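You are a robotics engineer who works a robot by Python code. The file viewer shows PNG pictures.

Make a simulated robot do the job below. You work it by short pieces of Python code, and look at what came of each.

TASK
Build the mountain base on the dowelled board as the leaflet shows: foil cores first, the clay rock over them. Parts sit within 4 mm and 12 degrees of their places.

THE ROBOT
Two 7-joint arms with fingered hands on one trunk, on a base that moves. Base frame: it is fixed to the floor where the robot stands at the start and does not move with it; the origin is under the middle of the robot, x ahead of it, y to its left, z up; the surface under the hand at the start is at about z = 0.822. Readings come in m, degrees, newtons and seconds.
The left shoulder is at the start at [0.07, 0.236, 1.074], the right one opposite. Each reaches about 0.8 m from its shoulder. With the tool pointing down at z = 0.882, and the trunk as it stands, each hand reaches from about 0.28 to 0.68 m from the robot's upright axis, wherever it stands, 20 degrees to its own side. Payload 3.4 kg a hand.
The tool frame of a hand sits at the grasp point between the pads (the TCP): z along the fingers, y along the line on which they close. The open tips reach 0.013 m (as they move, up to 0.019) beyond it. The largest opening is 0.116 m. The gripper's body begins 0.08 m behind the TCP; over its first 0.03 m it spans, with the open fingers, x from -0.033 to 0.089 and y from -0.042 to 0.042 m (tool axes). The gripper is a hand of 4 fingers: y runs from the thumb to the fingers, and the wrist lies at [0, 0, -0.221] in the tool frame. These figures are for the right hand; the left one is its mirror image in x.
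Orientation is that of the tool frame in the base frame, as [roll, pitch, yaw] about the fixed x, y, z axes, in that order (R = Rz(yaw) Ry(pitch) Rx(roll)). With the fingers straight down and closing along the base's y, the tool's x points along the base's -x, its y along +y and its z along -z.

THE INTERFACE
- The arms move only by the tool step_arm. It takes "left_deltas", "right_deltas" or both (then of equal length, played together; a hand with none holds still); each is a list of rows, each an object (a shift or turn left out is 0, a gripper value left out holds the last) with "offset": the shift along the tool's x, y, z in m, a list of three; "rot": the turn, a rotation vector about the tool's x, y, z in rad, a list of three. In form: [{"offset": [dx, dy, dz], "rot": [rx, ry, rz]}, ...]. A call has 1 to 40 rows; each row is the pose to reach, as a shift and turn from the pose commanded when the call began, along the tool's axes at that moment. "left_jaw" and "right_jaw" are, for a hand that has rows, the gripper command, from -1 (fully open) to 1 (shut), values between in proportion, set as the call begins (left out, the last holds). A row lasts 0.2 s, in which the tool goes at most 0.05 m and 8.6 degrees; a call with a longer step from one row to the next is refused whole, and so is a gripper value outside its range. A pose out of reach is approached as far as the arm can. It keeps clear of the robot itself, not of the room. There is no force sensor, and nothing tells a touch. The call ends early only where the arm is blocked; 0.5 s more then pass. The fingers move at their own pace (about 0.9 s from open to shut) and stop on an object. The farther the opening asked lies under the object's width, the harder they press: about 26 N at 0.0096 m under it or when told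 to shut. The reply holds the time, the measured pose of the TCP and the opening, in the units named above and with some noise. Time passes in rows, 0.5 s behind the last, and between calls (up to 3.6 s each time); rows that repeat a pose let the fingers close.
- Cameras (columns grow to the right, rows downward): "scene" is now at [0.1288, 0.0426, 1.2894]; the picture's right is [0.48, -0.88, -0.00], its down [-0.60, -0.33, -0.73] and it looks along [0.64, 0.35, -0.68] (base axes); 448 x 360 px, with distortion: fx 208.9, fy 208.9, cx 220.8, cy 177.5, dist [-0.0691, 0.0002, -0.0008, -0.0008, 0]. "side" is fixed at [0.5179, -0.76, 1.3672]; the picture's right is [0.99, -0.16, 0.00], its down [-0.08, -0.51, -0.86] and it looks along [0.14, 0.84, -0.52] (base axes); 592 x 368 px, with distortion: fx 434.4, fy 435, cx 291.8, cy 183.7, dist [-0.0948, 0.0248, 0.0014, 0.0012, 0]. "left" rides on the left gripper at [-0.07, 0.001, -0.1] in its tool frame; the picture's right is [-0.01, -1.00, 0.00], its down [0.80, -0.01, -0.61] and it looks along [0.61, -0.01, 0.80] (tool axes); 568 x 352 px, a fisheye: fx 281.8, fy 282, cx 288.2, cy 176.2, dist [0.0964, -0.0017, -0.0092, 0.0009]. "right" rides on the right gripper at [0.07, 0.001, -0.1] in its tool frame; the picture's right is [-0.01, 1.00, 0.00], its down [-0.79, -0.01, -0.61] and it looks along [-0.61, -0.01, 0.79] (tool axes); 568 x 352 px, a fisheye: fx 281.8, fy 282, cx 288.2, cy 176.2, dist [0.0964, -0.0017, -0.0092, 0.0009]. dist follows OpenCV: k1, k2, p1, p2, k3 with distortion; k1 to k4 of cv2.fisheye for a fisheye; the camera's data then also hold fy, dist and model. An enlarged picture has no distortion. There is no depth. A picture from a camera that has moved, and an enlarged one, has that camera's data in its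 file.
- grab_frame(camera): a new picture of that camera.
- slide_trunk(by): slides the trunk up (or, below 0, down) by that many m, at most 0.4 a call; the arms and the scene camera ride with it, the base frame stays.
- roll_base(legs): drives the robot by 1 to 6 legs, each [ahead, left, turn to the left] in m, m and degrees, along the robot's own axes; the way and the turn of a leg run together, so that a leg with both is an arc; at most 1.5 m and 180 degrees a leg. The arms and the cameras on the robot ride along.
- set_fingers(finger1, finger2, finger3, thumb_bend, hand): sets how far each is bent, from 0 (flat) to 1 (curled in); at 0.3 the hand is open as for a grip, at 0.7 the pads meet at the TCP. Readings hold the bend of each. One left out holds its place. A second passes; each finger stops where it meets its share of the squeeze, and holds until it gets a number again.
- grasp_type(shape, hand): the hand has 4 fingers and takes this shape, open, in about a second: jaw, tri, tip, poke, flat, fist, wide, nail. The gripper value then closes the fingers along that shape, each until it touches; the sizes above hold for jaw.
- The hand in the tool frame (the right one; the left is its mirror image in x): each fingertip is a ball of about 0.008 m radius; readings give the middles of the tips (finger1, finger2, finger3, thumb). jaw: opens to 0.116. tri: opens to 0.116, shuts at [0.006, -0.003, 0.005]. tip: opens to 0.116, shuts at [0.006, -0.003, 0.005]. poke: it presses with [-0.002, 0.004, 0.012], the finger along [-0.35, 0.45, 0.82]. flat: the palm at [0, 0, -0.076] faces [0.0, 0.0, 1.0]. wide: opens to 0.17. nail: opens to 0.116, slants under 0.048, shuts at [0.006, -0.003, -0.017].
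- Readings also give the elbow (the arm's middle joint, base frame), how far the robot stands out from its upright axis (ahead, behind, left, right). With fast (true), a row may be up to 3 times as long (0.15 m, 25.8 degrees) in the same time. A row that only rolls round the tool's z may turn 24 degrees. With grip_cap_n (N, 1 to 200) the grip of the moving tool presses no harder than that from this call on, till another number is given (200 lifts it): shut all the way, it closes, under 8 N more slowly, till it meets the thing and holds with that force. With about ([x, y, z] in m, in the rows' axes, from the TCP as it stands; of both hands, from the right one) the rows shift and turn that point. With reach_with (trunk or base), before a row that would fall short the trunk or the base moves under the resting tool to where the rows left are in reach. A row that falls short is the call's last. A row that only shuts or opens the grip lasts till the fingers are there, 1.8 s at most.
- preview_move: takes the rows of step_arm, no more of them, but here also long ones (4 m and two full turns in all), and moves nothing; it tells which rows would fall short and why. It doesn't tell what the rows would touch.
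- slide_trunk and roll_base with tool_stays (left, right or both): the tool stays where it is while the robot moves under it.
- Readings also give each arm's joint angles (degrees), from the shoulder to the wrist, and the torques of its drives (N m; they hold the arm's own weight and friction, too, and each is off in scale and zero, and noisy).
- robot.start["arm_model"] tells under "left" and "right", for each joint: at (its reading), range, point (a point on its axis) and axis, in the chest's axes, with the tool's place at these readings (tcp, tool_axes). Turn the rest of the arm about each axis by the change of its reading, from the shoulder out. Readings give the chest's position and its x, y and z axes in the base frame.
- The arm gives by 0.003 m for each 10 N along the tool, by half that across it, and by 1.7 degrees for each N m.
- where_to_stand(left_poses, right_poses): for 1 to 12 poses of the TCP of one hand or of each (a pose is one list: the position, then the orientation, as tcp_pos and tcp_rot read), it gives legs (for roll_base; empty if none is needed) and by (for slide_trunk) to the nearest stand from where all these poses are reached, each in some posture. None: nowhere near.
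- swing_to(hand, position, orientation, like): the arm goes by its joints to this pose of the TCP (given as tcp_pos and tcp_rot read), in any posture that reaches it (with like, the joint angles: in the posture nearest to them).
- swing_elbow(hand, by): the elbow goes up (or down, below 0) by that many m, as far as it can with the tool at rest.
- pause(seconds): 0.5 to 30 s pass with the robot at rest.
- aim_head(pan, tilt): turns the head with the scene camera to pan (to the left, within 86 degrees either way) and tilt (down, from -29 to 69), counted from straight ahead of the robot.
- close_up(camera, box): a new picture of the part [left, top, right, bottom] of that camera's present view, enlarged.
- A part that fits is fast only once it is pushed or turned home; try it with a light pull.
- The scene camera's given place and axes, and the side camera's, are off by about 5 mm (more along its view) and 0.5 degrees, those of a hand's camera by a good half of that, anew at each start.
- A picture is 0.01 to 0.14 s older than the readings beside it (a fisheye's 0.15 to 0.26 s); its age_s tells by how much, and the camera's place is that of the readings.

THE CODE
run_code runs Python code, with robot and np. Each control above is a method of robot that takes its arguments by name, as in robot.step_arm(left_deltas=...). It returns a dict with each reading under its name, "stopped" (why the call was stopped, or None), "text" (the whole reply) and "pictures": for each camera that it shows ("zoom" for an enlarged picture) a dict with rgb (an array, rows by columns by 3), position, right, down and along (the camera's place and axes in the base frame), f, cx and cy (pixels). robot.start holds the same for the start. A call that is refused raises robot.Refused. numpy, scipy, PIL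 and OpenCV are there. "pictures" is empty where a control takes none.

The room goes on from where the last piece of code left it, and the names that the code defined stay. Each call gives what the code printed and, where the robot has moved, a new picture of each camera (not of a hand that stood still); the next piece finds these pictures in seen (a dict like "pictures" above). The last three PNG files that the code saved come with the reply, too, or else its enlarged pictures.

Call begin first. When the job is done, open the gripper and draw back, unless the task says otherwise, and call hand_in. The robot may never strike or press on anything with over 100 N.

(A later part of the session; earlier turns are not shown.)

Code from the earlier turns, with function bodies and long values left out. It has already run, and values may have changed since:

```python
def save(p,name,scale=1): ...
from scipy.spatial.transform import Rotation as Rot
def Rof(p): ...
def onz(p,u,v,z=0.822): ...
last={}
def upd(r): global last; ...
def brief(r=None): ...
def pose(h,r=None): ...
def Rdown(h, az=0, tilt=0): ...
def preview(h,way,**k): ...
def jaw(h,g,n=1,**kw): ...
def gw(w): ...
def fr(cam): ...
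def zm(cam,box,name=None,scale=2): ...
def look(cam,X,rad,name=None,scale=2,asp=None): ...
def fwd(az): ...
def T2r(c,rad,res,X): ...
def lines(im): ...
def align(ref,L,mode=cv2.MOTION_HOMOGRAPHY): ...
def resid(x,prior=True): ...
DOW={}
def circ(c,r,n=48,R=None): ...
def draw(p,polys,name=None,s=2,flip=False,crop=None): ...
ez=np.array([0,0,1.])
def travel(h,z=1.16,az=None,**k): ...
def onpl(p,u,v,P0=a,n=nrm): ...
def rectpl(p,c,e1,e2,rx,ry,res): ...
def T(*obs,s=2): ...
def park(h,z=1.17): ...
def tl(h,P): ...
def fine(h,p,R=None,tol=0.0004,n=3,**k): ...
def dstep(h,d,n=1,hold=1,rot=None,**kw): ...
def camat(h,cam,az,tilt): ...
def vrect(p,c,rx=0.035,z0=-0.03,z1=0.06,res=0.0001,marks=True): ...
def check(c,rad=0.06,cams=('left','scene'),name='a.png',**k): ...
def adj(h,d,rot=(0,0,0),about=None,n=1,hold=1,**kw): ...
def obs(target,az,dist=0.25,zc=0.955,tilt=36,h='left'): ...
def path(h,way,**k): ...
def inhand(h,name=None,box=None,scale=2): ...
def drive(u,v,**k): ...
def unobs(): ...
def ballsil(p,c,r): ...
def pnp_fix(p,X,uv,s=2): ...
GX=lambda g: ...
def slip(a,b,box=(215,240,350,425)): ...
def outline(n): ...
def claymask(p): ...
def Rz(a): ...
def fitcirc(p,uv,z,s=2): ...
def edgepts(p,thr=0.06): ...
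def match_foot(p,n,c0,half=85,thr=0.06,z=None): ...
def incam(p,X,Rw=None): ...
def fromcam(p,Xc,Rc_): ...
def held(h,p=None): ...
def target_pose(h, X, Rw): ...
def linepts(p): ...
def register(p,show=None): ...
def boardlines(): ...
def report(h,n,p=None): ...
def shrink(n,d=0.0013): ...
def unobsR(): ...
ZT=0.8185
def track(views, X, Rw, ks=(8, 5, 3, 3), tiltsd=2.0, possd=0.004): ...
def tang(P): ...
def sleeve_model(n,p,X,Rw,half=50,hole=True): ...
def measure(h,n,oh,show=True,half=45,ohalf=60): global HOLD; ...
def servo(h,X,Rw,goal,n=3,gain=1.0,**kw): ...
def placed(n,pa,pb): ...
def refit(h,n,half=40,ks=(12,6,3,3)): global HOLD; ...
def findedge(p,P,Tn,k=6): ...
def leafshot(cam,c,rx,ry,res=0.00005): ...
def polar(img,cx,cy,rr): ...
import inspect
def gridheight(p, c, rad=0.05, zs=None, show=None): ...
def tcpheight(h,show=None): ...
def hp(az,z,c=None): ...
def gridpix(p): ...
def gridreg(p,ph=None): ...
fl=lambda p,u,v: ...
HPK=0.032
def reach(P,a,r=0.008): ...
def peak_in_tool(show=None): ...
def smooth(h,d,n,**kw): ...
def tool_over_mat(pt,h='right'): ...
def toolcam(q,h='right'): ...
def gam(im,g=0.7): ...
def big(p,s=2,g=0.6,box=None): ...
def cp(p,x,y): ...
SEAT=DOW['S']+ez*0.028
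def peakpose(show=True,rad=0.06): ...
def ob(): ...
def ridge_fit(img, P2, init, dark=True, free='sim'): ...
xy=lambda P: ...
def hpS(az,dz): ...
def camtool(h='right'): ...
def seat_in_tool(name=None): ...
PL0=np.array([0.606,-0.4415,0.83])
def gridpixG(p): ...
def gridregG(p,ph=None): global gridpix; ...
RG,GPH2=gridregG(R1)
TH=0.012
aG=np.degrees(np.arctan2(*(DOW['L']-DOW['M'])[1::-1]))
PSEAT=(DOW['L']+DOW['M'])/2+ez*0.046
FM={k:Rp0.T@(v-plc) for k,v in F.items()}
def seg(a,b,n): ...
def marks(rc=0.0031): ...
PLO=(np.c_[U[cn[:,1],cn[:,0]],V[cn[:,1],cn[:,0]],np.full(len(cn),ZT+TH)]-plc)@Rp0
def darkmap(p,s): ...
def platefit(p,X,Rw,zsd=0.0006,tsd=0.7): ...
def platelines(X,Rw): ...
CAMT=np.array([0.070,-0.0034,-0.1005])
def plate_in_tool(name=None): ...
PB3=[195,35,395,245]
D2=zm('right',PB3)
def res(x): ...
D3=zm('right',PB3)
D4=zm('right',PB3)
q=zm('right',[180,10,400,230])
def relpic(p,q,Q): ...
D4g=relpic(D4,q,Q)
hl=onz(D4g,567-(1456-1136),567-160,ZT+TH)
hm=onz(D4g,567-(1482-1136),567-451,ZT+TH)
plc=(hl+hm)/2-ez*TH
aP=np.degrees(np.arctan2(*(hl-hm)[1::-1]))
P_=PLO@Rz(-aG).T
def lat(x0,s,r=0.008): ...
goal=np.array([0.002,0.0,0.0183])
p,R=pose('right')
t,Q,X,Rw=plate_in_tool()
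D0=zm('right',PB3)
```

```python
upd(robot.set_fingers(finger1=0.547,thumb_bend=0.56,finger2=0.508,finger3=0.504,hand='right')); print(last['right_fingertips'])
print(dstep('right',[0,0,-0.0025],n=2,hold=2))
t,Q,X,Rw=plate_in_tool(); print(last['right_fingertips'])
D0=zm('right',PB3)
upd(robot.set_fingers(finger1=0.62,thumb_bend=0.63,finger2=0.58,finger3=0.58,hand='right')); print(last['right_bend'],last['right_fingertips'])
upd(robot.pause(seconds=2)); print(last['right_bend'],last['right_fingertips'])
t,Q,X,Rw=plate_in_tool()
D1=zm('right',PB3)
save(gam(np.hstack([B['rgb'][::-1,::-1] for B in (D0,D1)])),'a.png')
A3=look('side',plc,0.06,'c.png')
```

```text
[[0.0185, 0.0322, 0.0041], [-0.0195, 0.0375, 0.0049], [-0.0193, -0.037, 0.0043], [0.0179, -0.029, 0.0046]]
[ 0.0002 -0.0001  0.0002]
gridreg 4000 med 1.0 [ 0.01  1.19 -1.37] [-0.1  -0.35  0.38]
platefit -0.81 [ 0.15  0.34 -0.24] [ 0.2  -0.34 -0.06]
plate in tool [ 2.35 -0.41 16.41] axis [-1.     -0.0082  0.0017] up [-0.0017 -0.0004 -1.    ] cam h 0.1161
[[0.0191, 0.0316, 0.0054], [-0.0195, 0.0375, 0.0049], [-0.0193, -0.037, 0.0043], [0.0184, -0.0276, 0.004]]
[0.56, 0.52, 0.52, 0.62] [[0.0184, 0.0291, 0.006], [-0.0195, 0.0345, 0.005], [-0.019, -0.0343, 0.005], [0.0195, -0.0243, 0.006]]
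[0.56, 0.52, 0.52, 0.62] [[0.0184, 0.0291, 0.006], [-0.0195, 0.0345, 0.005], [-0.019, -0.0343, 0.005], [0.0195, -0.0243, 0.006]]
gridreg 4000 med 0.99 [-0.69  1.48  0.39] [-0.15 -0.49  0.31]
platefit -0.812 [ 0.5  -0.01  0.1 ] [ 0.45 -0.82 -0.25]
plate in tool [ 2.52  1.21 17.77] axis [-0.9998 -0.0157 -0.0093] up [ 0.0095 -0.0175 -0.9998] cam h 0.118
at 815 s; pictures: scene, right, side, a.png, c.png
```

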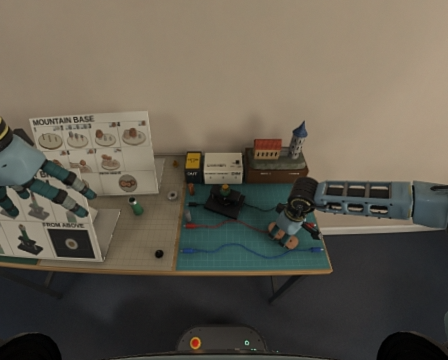

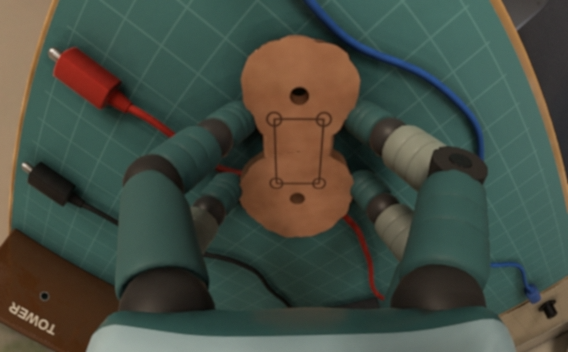

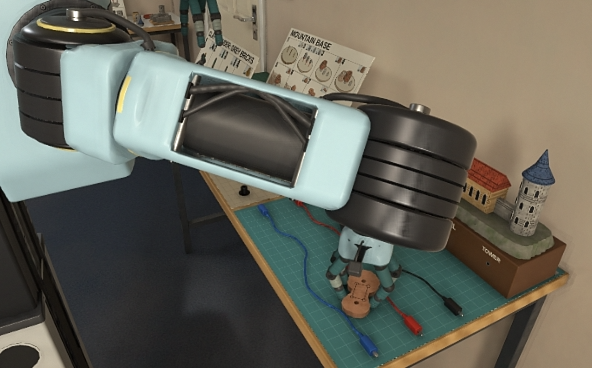

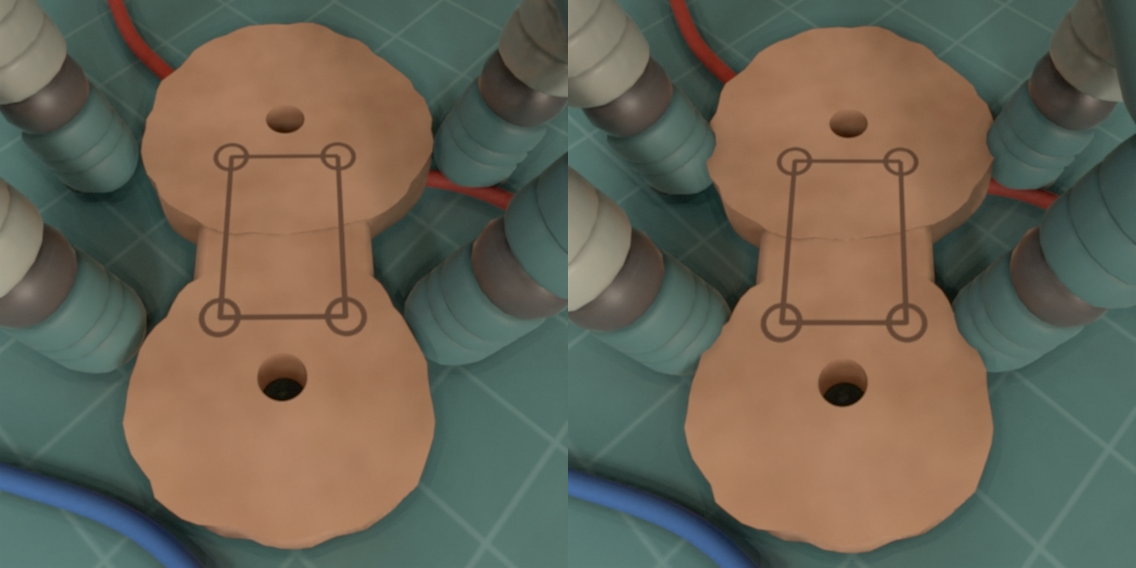

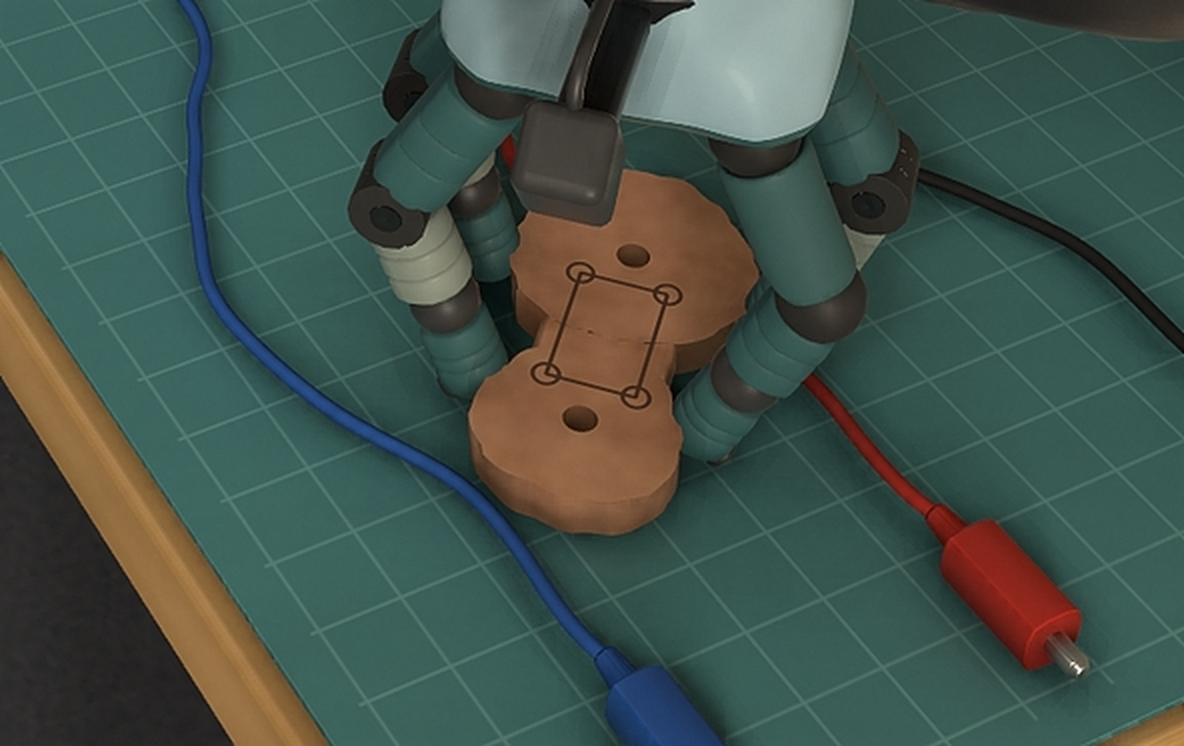

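```python
HOLDP=incam(Q,X,Rw)
print(dstep('right',[0,0,0.009],n=6,hold=2)); print(last['right_bend'],last['right_fingertips'])
D2=zm('right',PB3)
upd(robot.pause(seconds=3)); print(last['right_bend'],last['right_fingertips'])
D3=zm('right',PB3)
save(gam(np.hstack([B['rgb'][::-1,::-1] for B in (D1,D2,D3)])),'a.png')
A3=look('side',plc,0.06,'c.png')
```

```text
[-0.0023 -0.0014  0.0056]
[0.55, 0.52, 0.53, 0.62] [[0.0184, 0.0291, 0.006], [-0.0188, 0.0351, 0.0052], [-0.0194, -0.0327, 0.0056], [0.0192, -0.0228, 0.0053]]
[0.55, 0.52, 0.53, 0.62] [[0.0184, 0.0291, 0.006], [-0.0188, 0.0351, 0.0052], [-0.0194, -0.0327, 0.0056], [0.0192, -0.0228, 0.0053]]
at 820 s; pictures: scene, right, side, a.png, c.png
```

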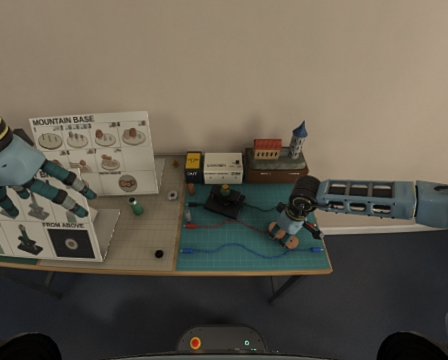

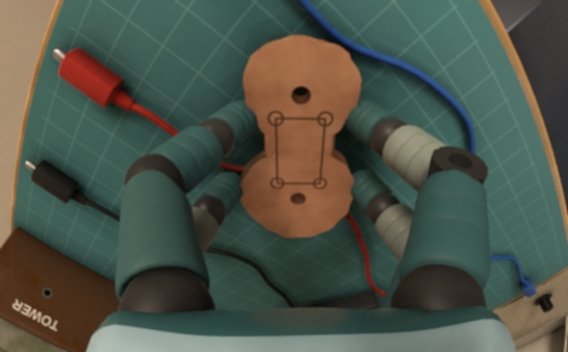

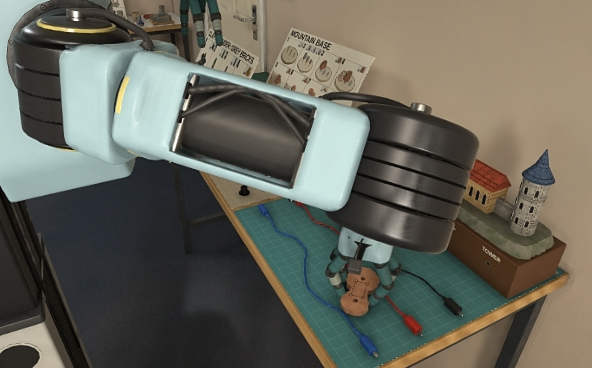

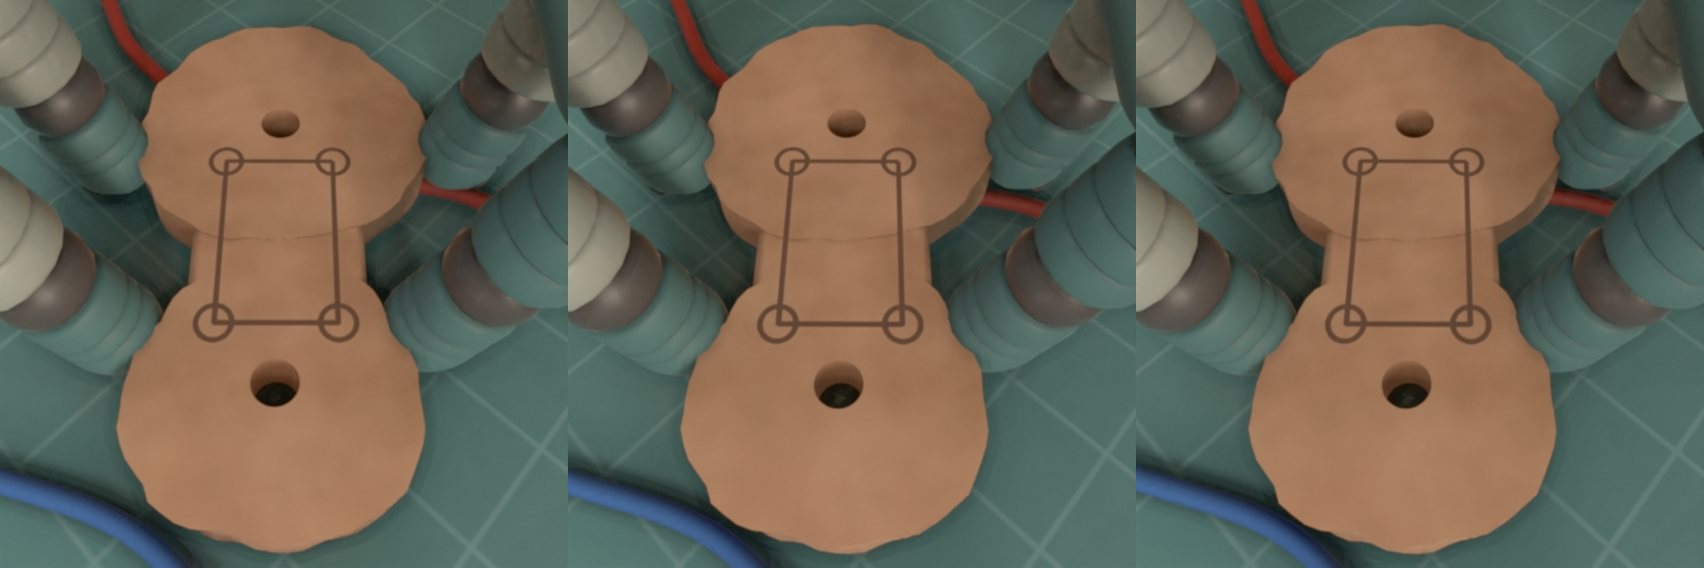

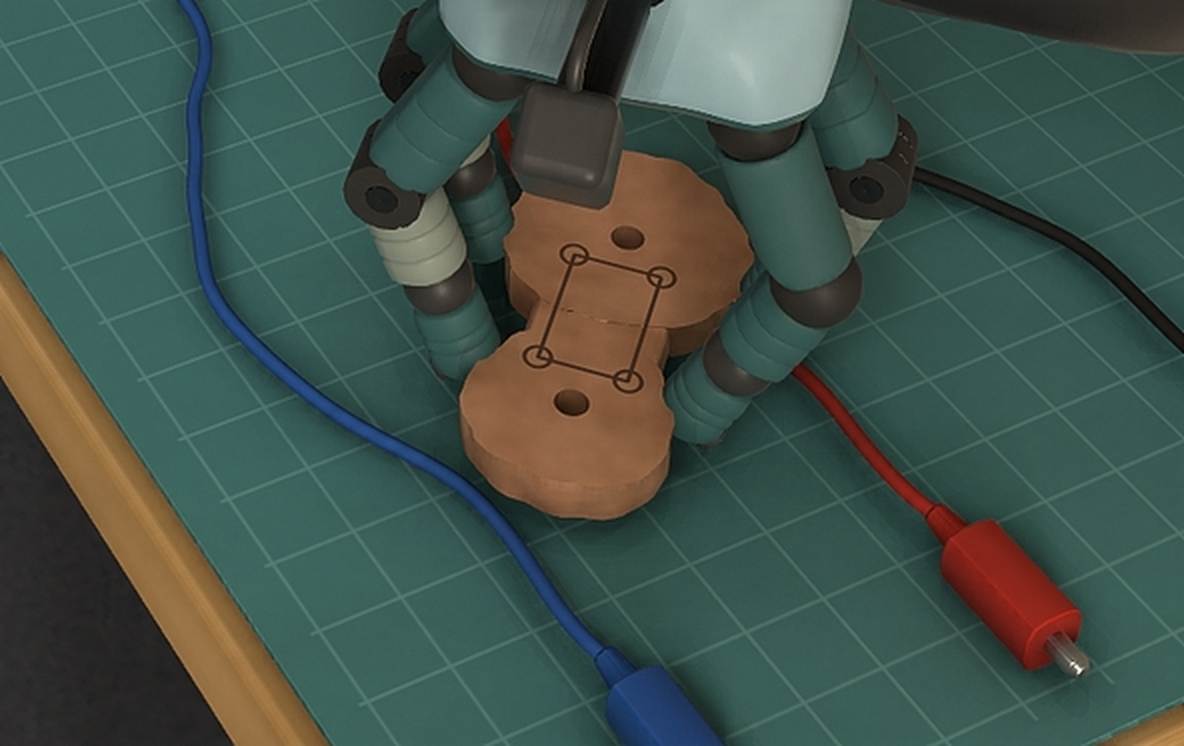

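```python
for k in range(3):
    dstep('right',[0,0,0.03],n=2,hold=0); dstep('right',[0,0,-0.03],n=2,hold=0)
    dstep('right',[0,0.025,0],n=1,hold=0); dstep('right',[0,-0.025,0],n=1,hold=0)
upd(robot.pause(seconds=8)); print(last['right_bend'],last['right_fingertips'])
D4=zm('right',PB3)
Xa,Ra=platefit(D3,*fromcam(D3,*incam(relpic(D3,D3,D3),*fromcam(zm('right',[180,10,400,230]),*HOLDP)))) if False else (None,None)
def platehold(p=None,**k):
    global HOLDP
    q=zm('right',[180,10,400,230]) if p is None else p
    X,Rw=platefit(q,*fromcam(q,*HOLDP),**k); HOLDP=incam(q,X,Rw)
    pp,R=pose('right'); print('in tool',((R.T@(X-q['position'])+CAMT)*1000).round(2),'up',(R.T@Rw[:,2]).round(4),'axis',(R.T@Rw@fwd(aG)).round(4)); return q,X,Rw
q,X,Rw=platehold(zsd=0.002,tsd=2); draw(q,platelines(X,Rw),'b.png',flip=True)
save(gam(np.hstack([B['rgb'][::-1,::-1] for B in (D3,D4)])),'a.png')
A3=look('side',plc,0.09,'c.png')
```

```text
[0.55, 0.52, 0.53, 0.62] [[0.0184, 0.0291, 0.006], [-0.0188, 0.0351, 0.0052], [-0.0194, -0.0327, 0.0056], [0.0192, -0.0228, 0.0053]]
platefit -0.805 [-0.21  0.46 -0.25] [ 0.42 -1.11 -0.47]
in tool [ 2.38  1.55 18.03] up [ 0.0287 -0.0066 -0.9996] axis [-0.9994 -0.0209 -0.0285]
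at 839 s; pictures: scene, side, b.png, a.png, c.png
```

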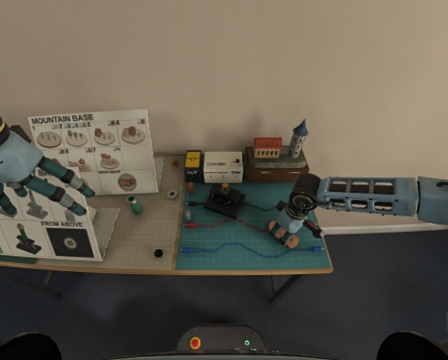

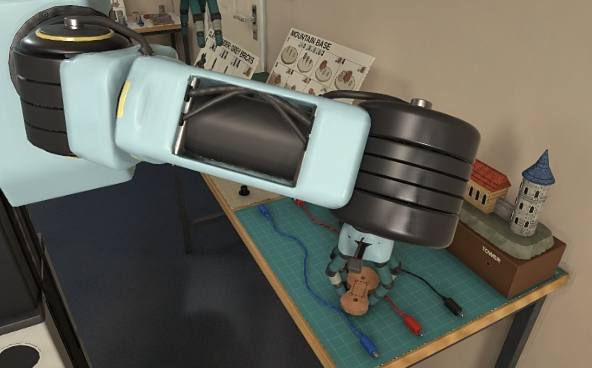

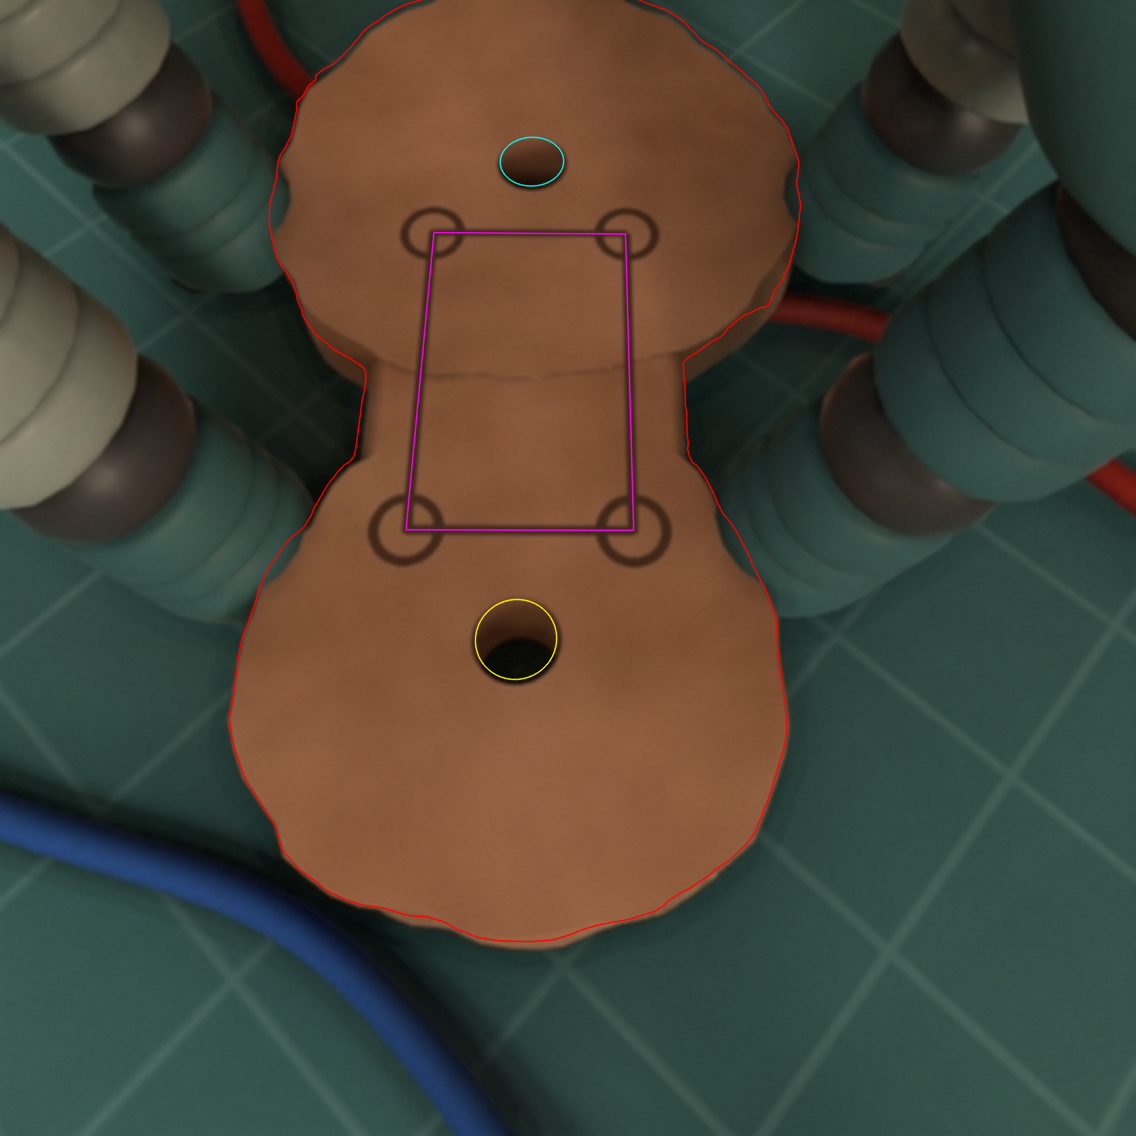

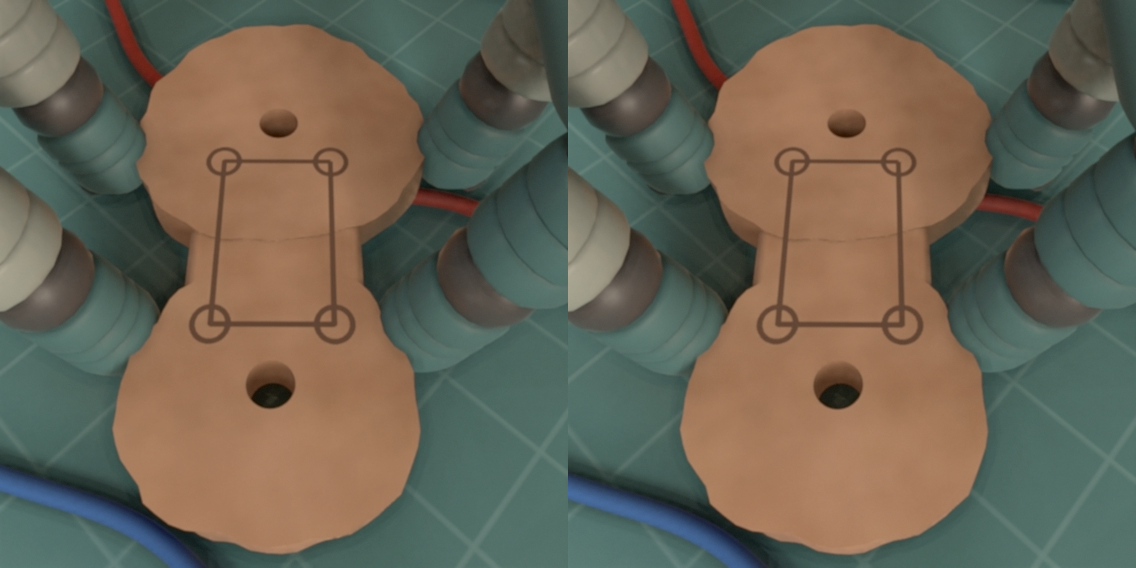

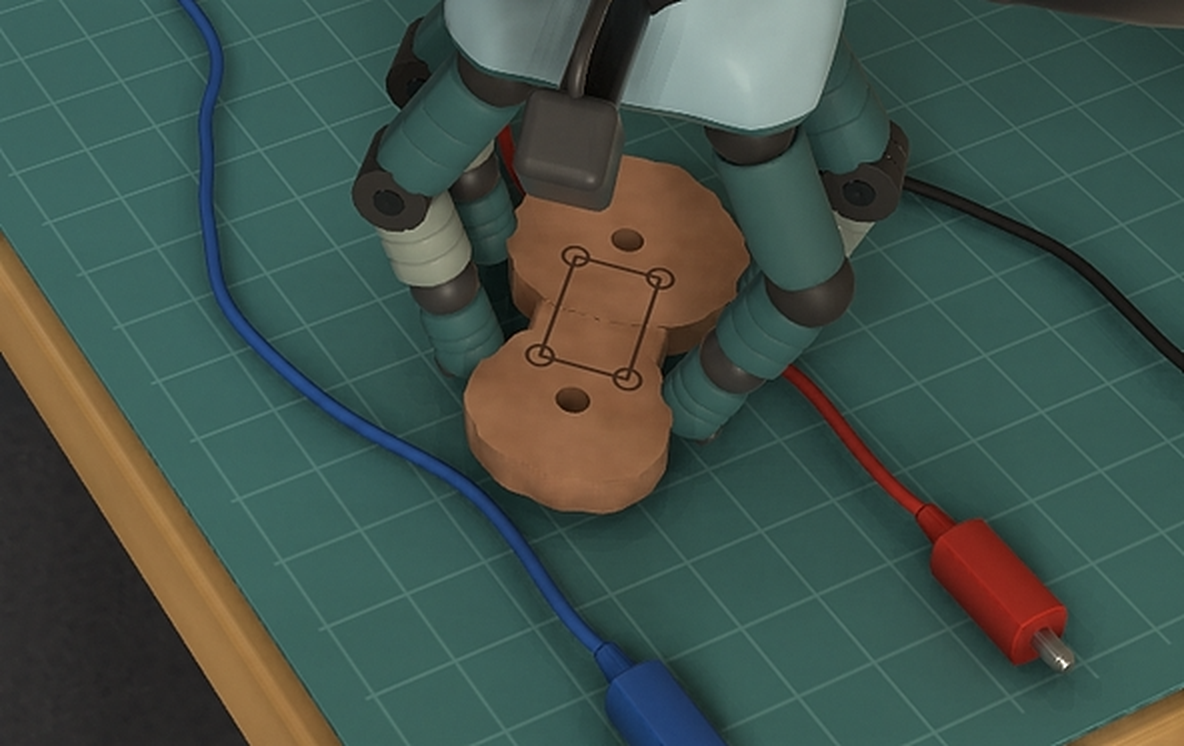

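```python
p,R=pose('right')
way=[(p+[0,0,0.08],R),([0.62,-0.38,1.05],Rdown('right',60)),([0.63,-0.33,1.17],Rdown('right',80))]
t_=preview('right',way); print(t_)
if 'every row' in t_:
    path('right',way,step=0.015); brief()
    D5=zm('right',PB3); print(last['right_fingertips'])
    A3=look('side',plc,0.16,'c.png')
    save(gam(np.hstack([B['rgb'][::-1,::-1] for B in (D4,D5)])),'a.png')
```

```text
every row is in reach
right fingertips at the last pose, as now bent (base frame): [[0.674, -0.146, 1.164], [0.663, -0.109, 1.165], [0.73, -0.1, 1.165], [0.725, -0.139, 1.164]]
t 845.3 stopped None base [0.2554, -0.1835, 17.7] baseT [ 0.1875 -0.2525] chest z 1.2537
  left T [0.5119 0.0479 1.1708] rpyT [-179.9    0.4    0.4] w 0.1159 q [101.2, 82.1, -71.7, 130.3, 111.2, -111.2, -37.2]
  right T [ 0.6301 -0.3298  1.1697] rpyT [ 179.8   -0.1 -100.1] w 0.0369 q [110.2, 29.9, -89.9, 96.8, -71.3, 97.9, 78.3]
[[0.0184, 0.0291, 0.006], [-0.0188, 0.0351, 0.0052], [-0.0194, -0.0327, 0.0056], [0.0192, -0.0228, 0.0053]]
at 845 s; pictures: scene, right, side, c.png, a.png
```

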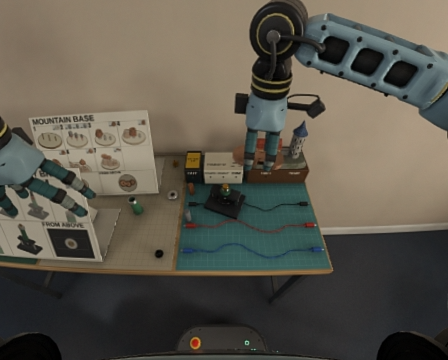

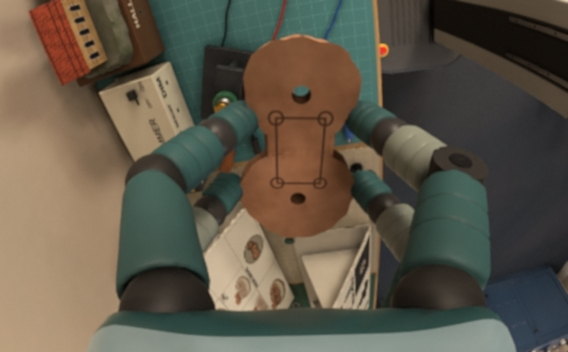

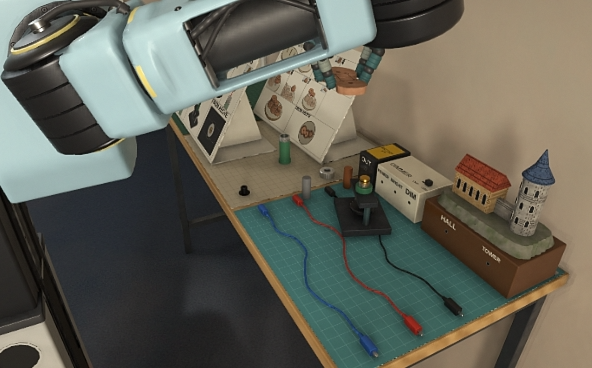

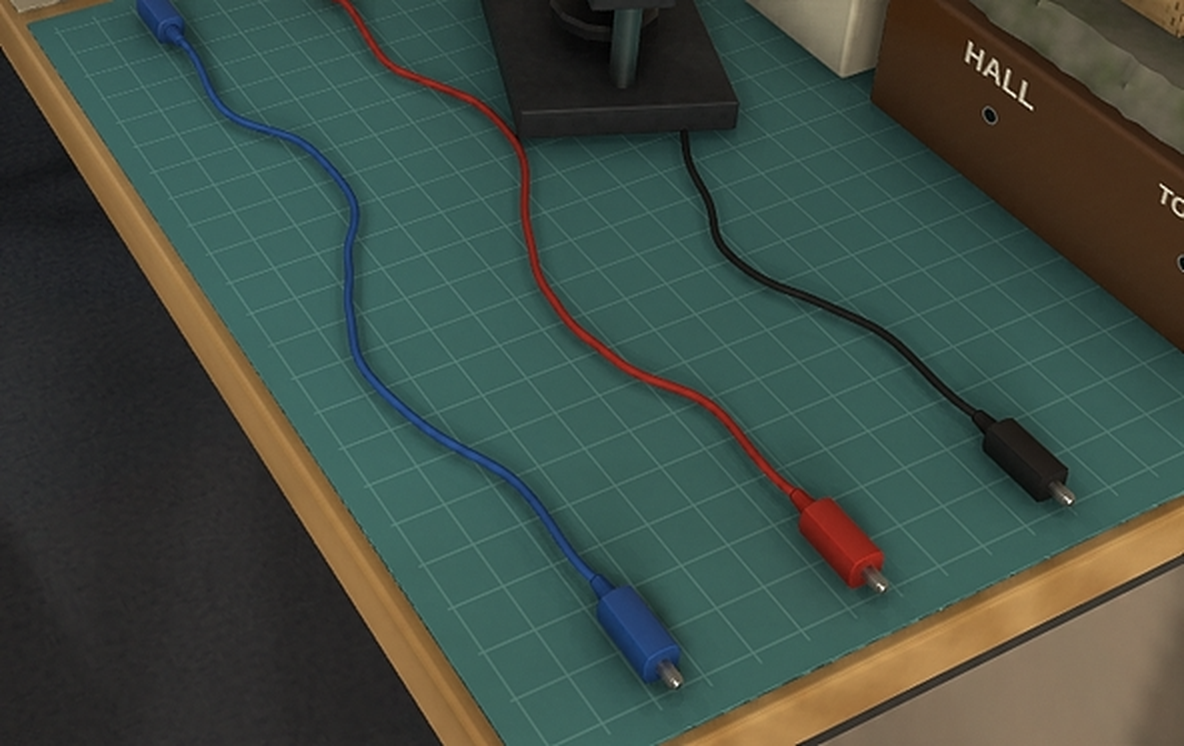

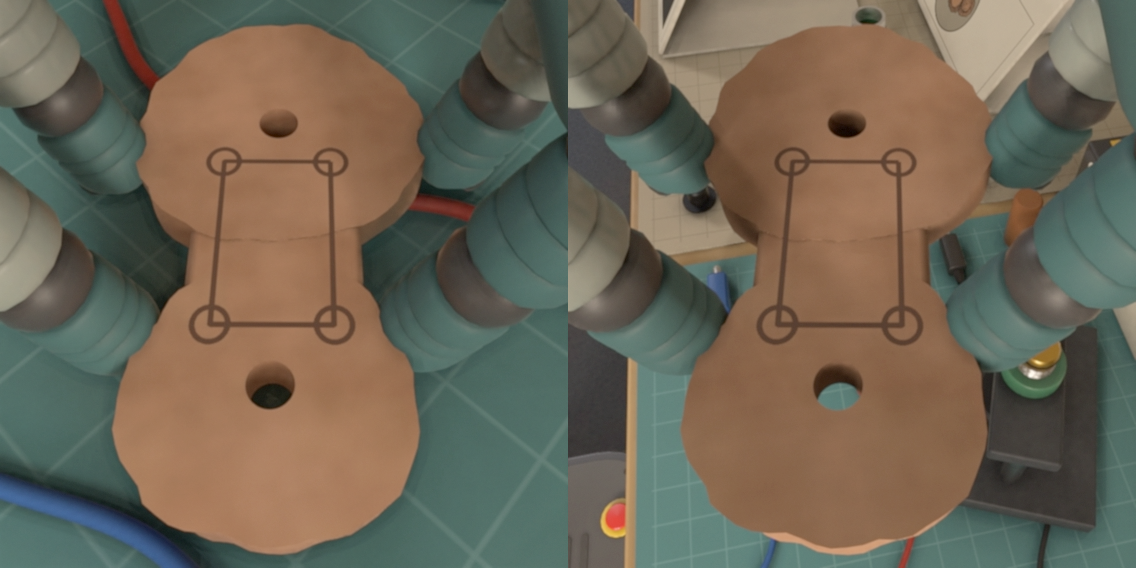

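```python
drive(0.105,0.765)
q,X,Rw=platehold(zsd=0.001,tsd=0.7); HOLD=incam(fr('right'),X,Rw)
pt,Rt=target_pose('right',PSEAT+ez*0.045,np.eye(3)); print(pt,np.degrees(np.arctan2(-Rt[1,0],-Rt[0,0])))
way=[([pt[0],pt[1],1.10],Rt),(pt,Rt)]
t_=preview('right',way); print(t_)
if 'every row' in t_:
    path('right',way,step=0.012); brief(); print(last['right_elbow'])
    w=[([0.44,0.88,1.08],Rdown('left',0)),obs(PSEAT,-11,0.28,0.965,26,'left')]
    t_=preview('left',w); print(w[1][0],t_[:200])
    if 'every row' in t_: path('left',w,step=0.03); brief()
```

```text
t 853.2 stopped None base [-0.1414, 0.7645, 18.5] baseT [0.0977 0.7713] chest z 1.2541
  left T [0.4181 1.074  1.1723] rpyT [-179.9    0.5    1.3] w 0.1159 q [101.2, 82.1, -71.7, 130.2, 111.2, -111.2, -37.2]
  right T [0.5418 0.6969 1.1712] rpyT [180.   -0.1 -99.2] w 0.0369 q [110.2, 29.9, -89.9, 96.9, -71.3, 97.9, 78.3]
platefit -0.72 [-0.01 -0.06  0.05] [ 0.13 -0.06 -0.08]
in tool [ 2.22  1.58 17.86] up [ 0.0329 -0.0063 -0.9994] axis [-0.9992 -0.0226 -0.0328]
[0.6113 0.7367 0.9632] 80.1048269450615
every row is in reach
right fingertips at the last pose, as now bent (base frame): [[0.332, 0.865, 0.956], [0.321, 0.902, 0.956], [0.388, 0.911, 0.956], [0.383, 0.872, 0.957]]
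t 857.9 stopped None base [-0.1414, 0.7646, 18.5] baseT [0.0978 0.7714] chest z 1.255
  left T [0.4182 1.0742 1.1723] rpyT [-179.9    0.5    1.3] w 0.1159 q [101.2, 82.2, -71.7, 130.3, 111.2, -111.2, -37.1]
  right T [0.6112 0.7366 0.9621] rpyT [-180.    -1.8  -99.8] w 0.0364 q [89.8, 14.6, -102.6, 75.4, -87.7, 79.4, 71.2]
[0.2711, 0.607, 1.2491]
[0.44   0.7685 0.9058] every row is in reach
left fingertips at the last pose, as now bent (base frame): [[0.179, 0.798, 0.893], [0.213, 0.801, 0.909], [0.197, 0.933, 0.91], [0.164, 0.929, 0.892]]
t 862.1 stopped None base [-0.1414, 0.7646, 18.5] baseT [0.0978 0.7714] chest z 1.2531
  left T [0.442  0.7673 0.9054] rpyT [-179.7  -26.1  -10.9] w 0.1159 q [77.2, 17.7, -111.1, 124.3, 39.4, -83.1, 14.6]
  right T [0.6113 0.7362 0.962 ] rpyT [-180.    -1.7  -99.9] w 0.0364 q [91.6, 14.3, -104.8, 75.7, -85.6, 78.1, 71.3]
at 862 s; pictures: scene, right, left, side, 1141_zoom.png
```

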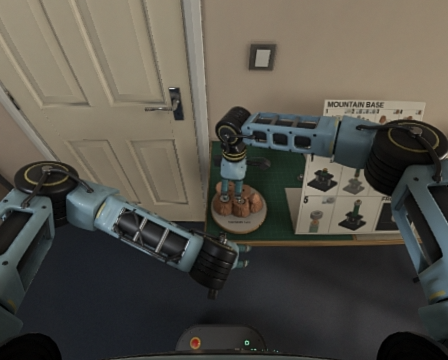

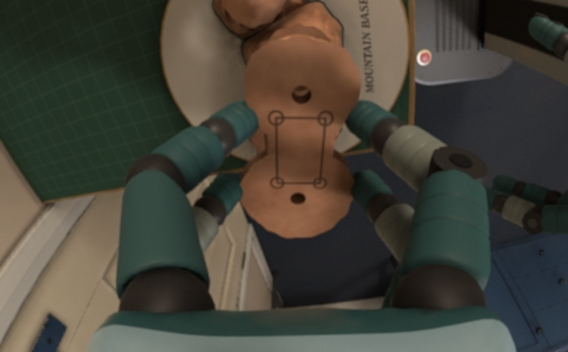

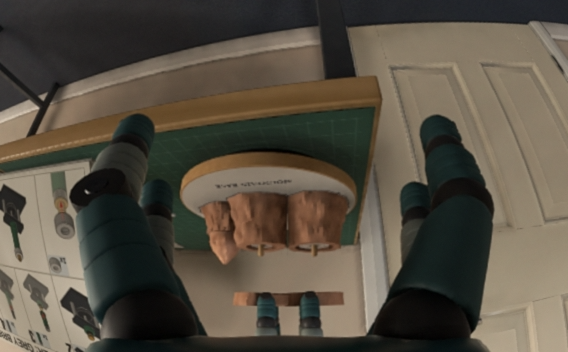

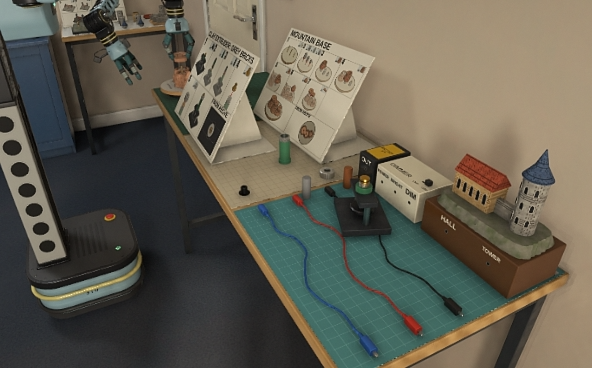

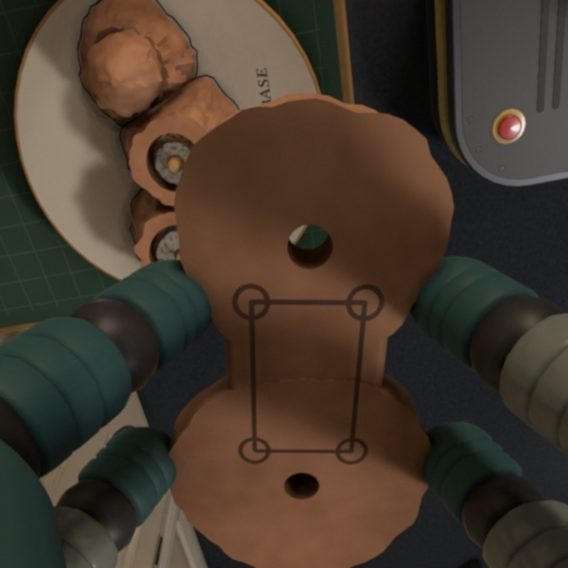

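```python
def platepose(show=True):
    q=zm('right',[165,0,425,250]); Q=register(q)
    X,Rw=fromcam(Q,*incam(fr('right'),*held('right'))) if False else held('right',Q)
    return Q,X,Rw
def holdfix():
    global HOLD
    q,X,Rw=platehold(zsd=0.0006,tsd=0.5); f=fr('right'); 
    return q,X,Rw
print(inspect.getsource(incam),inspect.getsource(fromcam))
qq,Xr,Rr=holdfix()
q=zm('right',[165,0,425,250]); Qh=register(q)
X,Rw=fromcam(Qh,*incam(q,Xr,Rr))
po=look('left',PSEAT+ez*0.005,0.085); Po=register(po)
print('plate - seat mm',((X-PSEAT)*1000).round(2),'rot',Rot.from_matrix(Rw).as_rotvec(degrees=True).round(2))
tips=[[DOW[n]+ez*0.055] for n in 'LM']
bot=X+(np.vstack([PLO,PLO[:1]])-ez*TH)@Rw.T
draw(Qh,boardlines()+platelines(X,Rw)[1:3]+tips+[[SEAT+ez*HPK]],'a.png',flip=True)
draw(Po,boardlines()+[platelines(X,Rw)[0],bot]+tips+[[X+(FM[k]-ez*TH)@Rw.T] for k in ('hL','hM')],'b.png',flip=True)
```

```text
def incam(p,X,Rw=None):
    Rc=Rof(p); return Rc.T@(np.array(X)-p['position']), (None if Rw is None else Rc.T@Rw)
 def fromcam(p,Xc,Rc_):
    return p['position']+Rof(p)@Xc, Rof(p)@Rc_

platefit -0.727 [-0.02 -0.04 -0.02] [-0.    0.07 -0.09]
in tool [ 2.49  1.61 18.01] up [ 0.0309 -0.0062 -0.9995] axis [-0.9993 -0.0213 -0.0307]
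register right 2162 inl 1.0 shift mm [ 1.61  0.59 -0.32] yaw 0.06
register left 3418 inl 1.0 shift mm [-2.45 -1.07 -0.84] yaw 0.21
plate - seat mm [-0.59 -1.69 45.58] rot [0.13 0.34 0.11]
at 862 s; pictures: a.png, b.png
```

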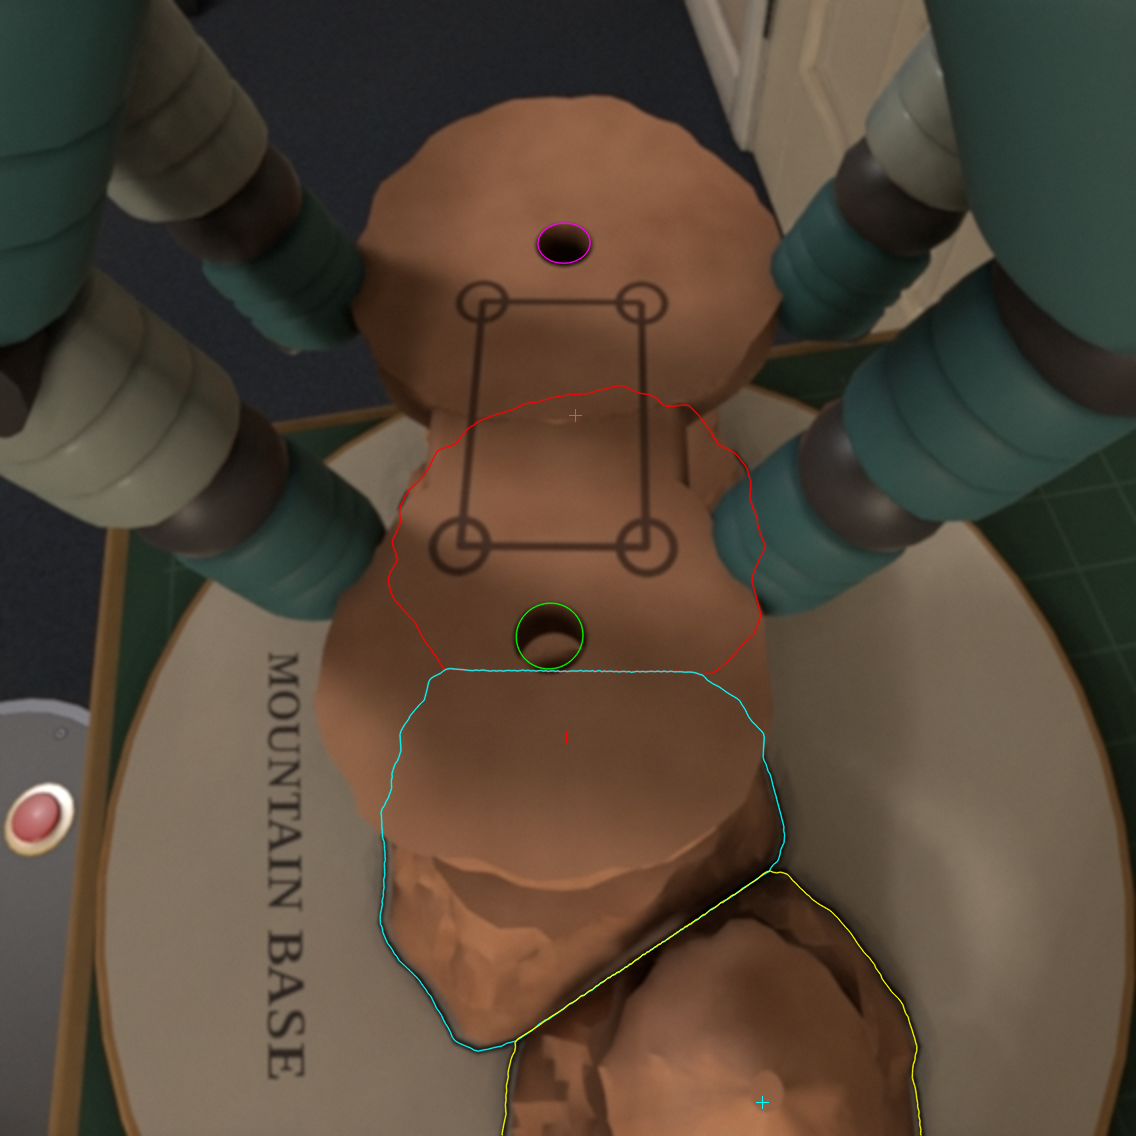

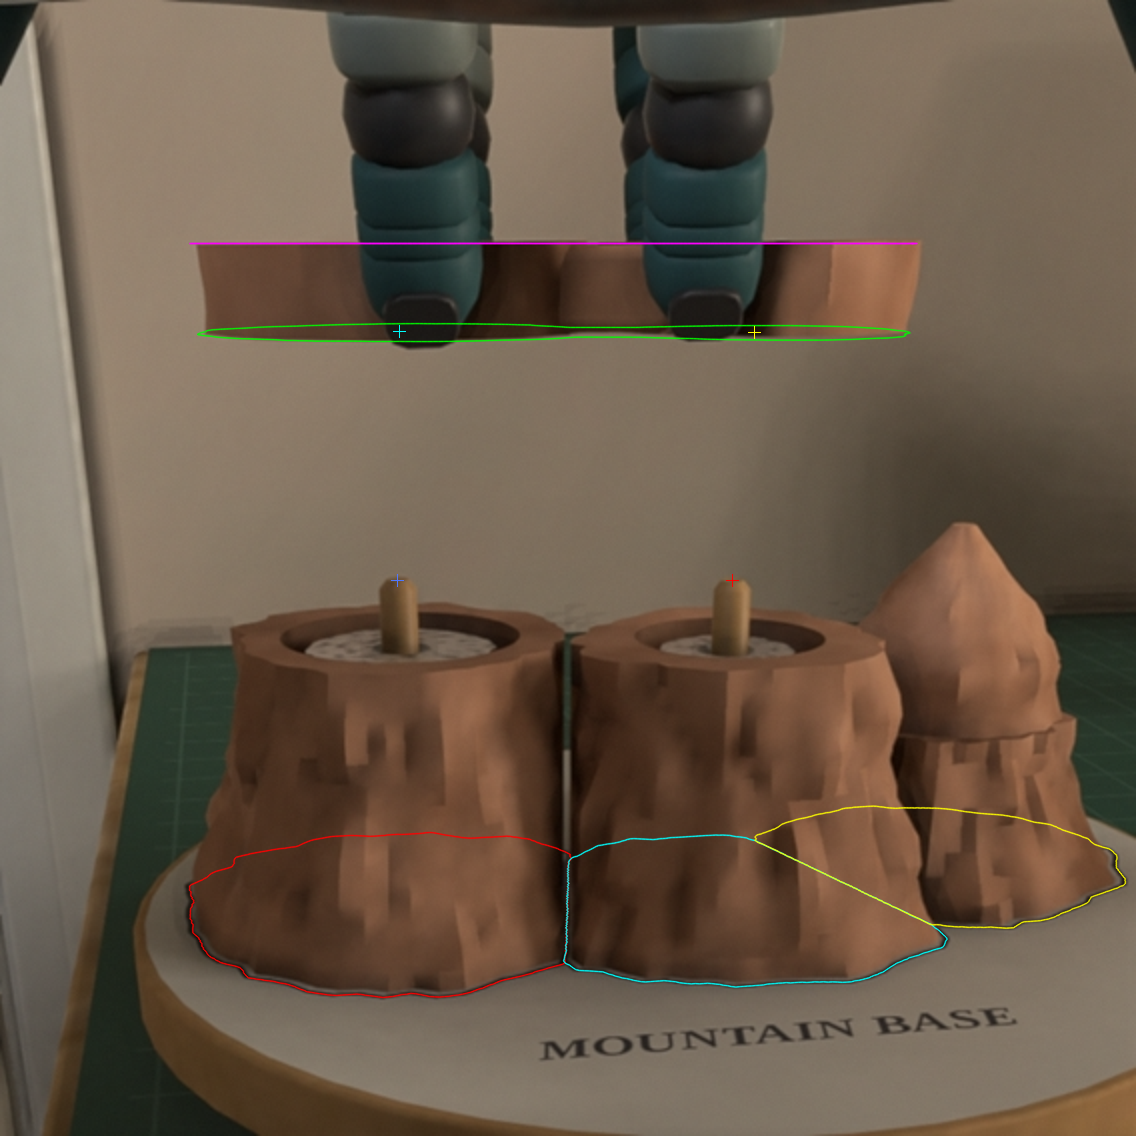

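```python
print(adj('right',0.0023*fwd(aG)+0.0005*fwd(aG-90)+np.array([0,0,-0.0332]),n=8,hold=2))
def pm(show=True):
    qq,Xr,Rr=holdfix()
    q=zm('right',[165,0,425,250]); Qh=register(q)
    X,Rw=fromcam(Qh,*incam(q,Xr,Rr))
    po=look('left',PSEAT+ez*0.005,0.085); Po=relpic(po,po0,Po0)
    d=X-PSEAT; print('plate - seat mm along',round(d@fwd(aG)*1000,2),'back',round(d@fwd(aG-90)*1000,2),'up',round(d[2]*1000,2),'rot',Rot.from_matrix(Rw).as_rotvec(degrees=True).round(2))
    bot=X+(np.vstack([PLO,PLO[:1]])-ez*TH)@Rw.T
    if show:
        draw(Qh,boardlines()+platelines(X,Rw)[1:3]+tips+[[SEAT+ez*HPK]],'a.png',flip=True)
        draw(Po,boardlines()+[platelines(X,Rw)[0],bot]+tips+[[X+(FM[k]-ez*TH)@Rw.T] for k in ('hL','hM')],'b.png',flip=True)
    return X,Rw,Qh,Po
po0,Po0=po,Po
X,Rw,Qh,Po=pm()
```

```text
[ 0.0017  0.0032 -0.0327]
platefit -0.759 [-0.    0.01 -0.02] [0.04 0.01 0.  ]
in tool [ 2.56  1.44 18.09] up [ 0.0307 -0.0053 -0.9995] axis [-0.9993 -0.0219 -0.0306]
register right 2310 inl 0.99 shift mm [-0.07 -1.56 -1.87] yaw 0.06
plate - seat mm along 1.12 back -0.19 up 11.47 rot [0.11 0.29 0.08]
at 865 s; pictures: scene, right, side, a.png, b.png
```

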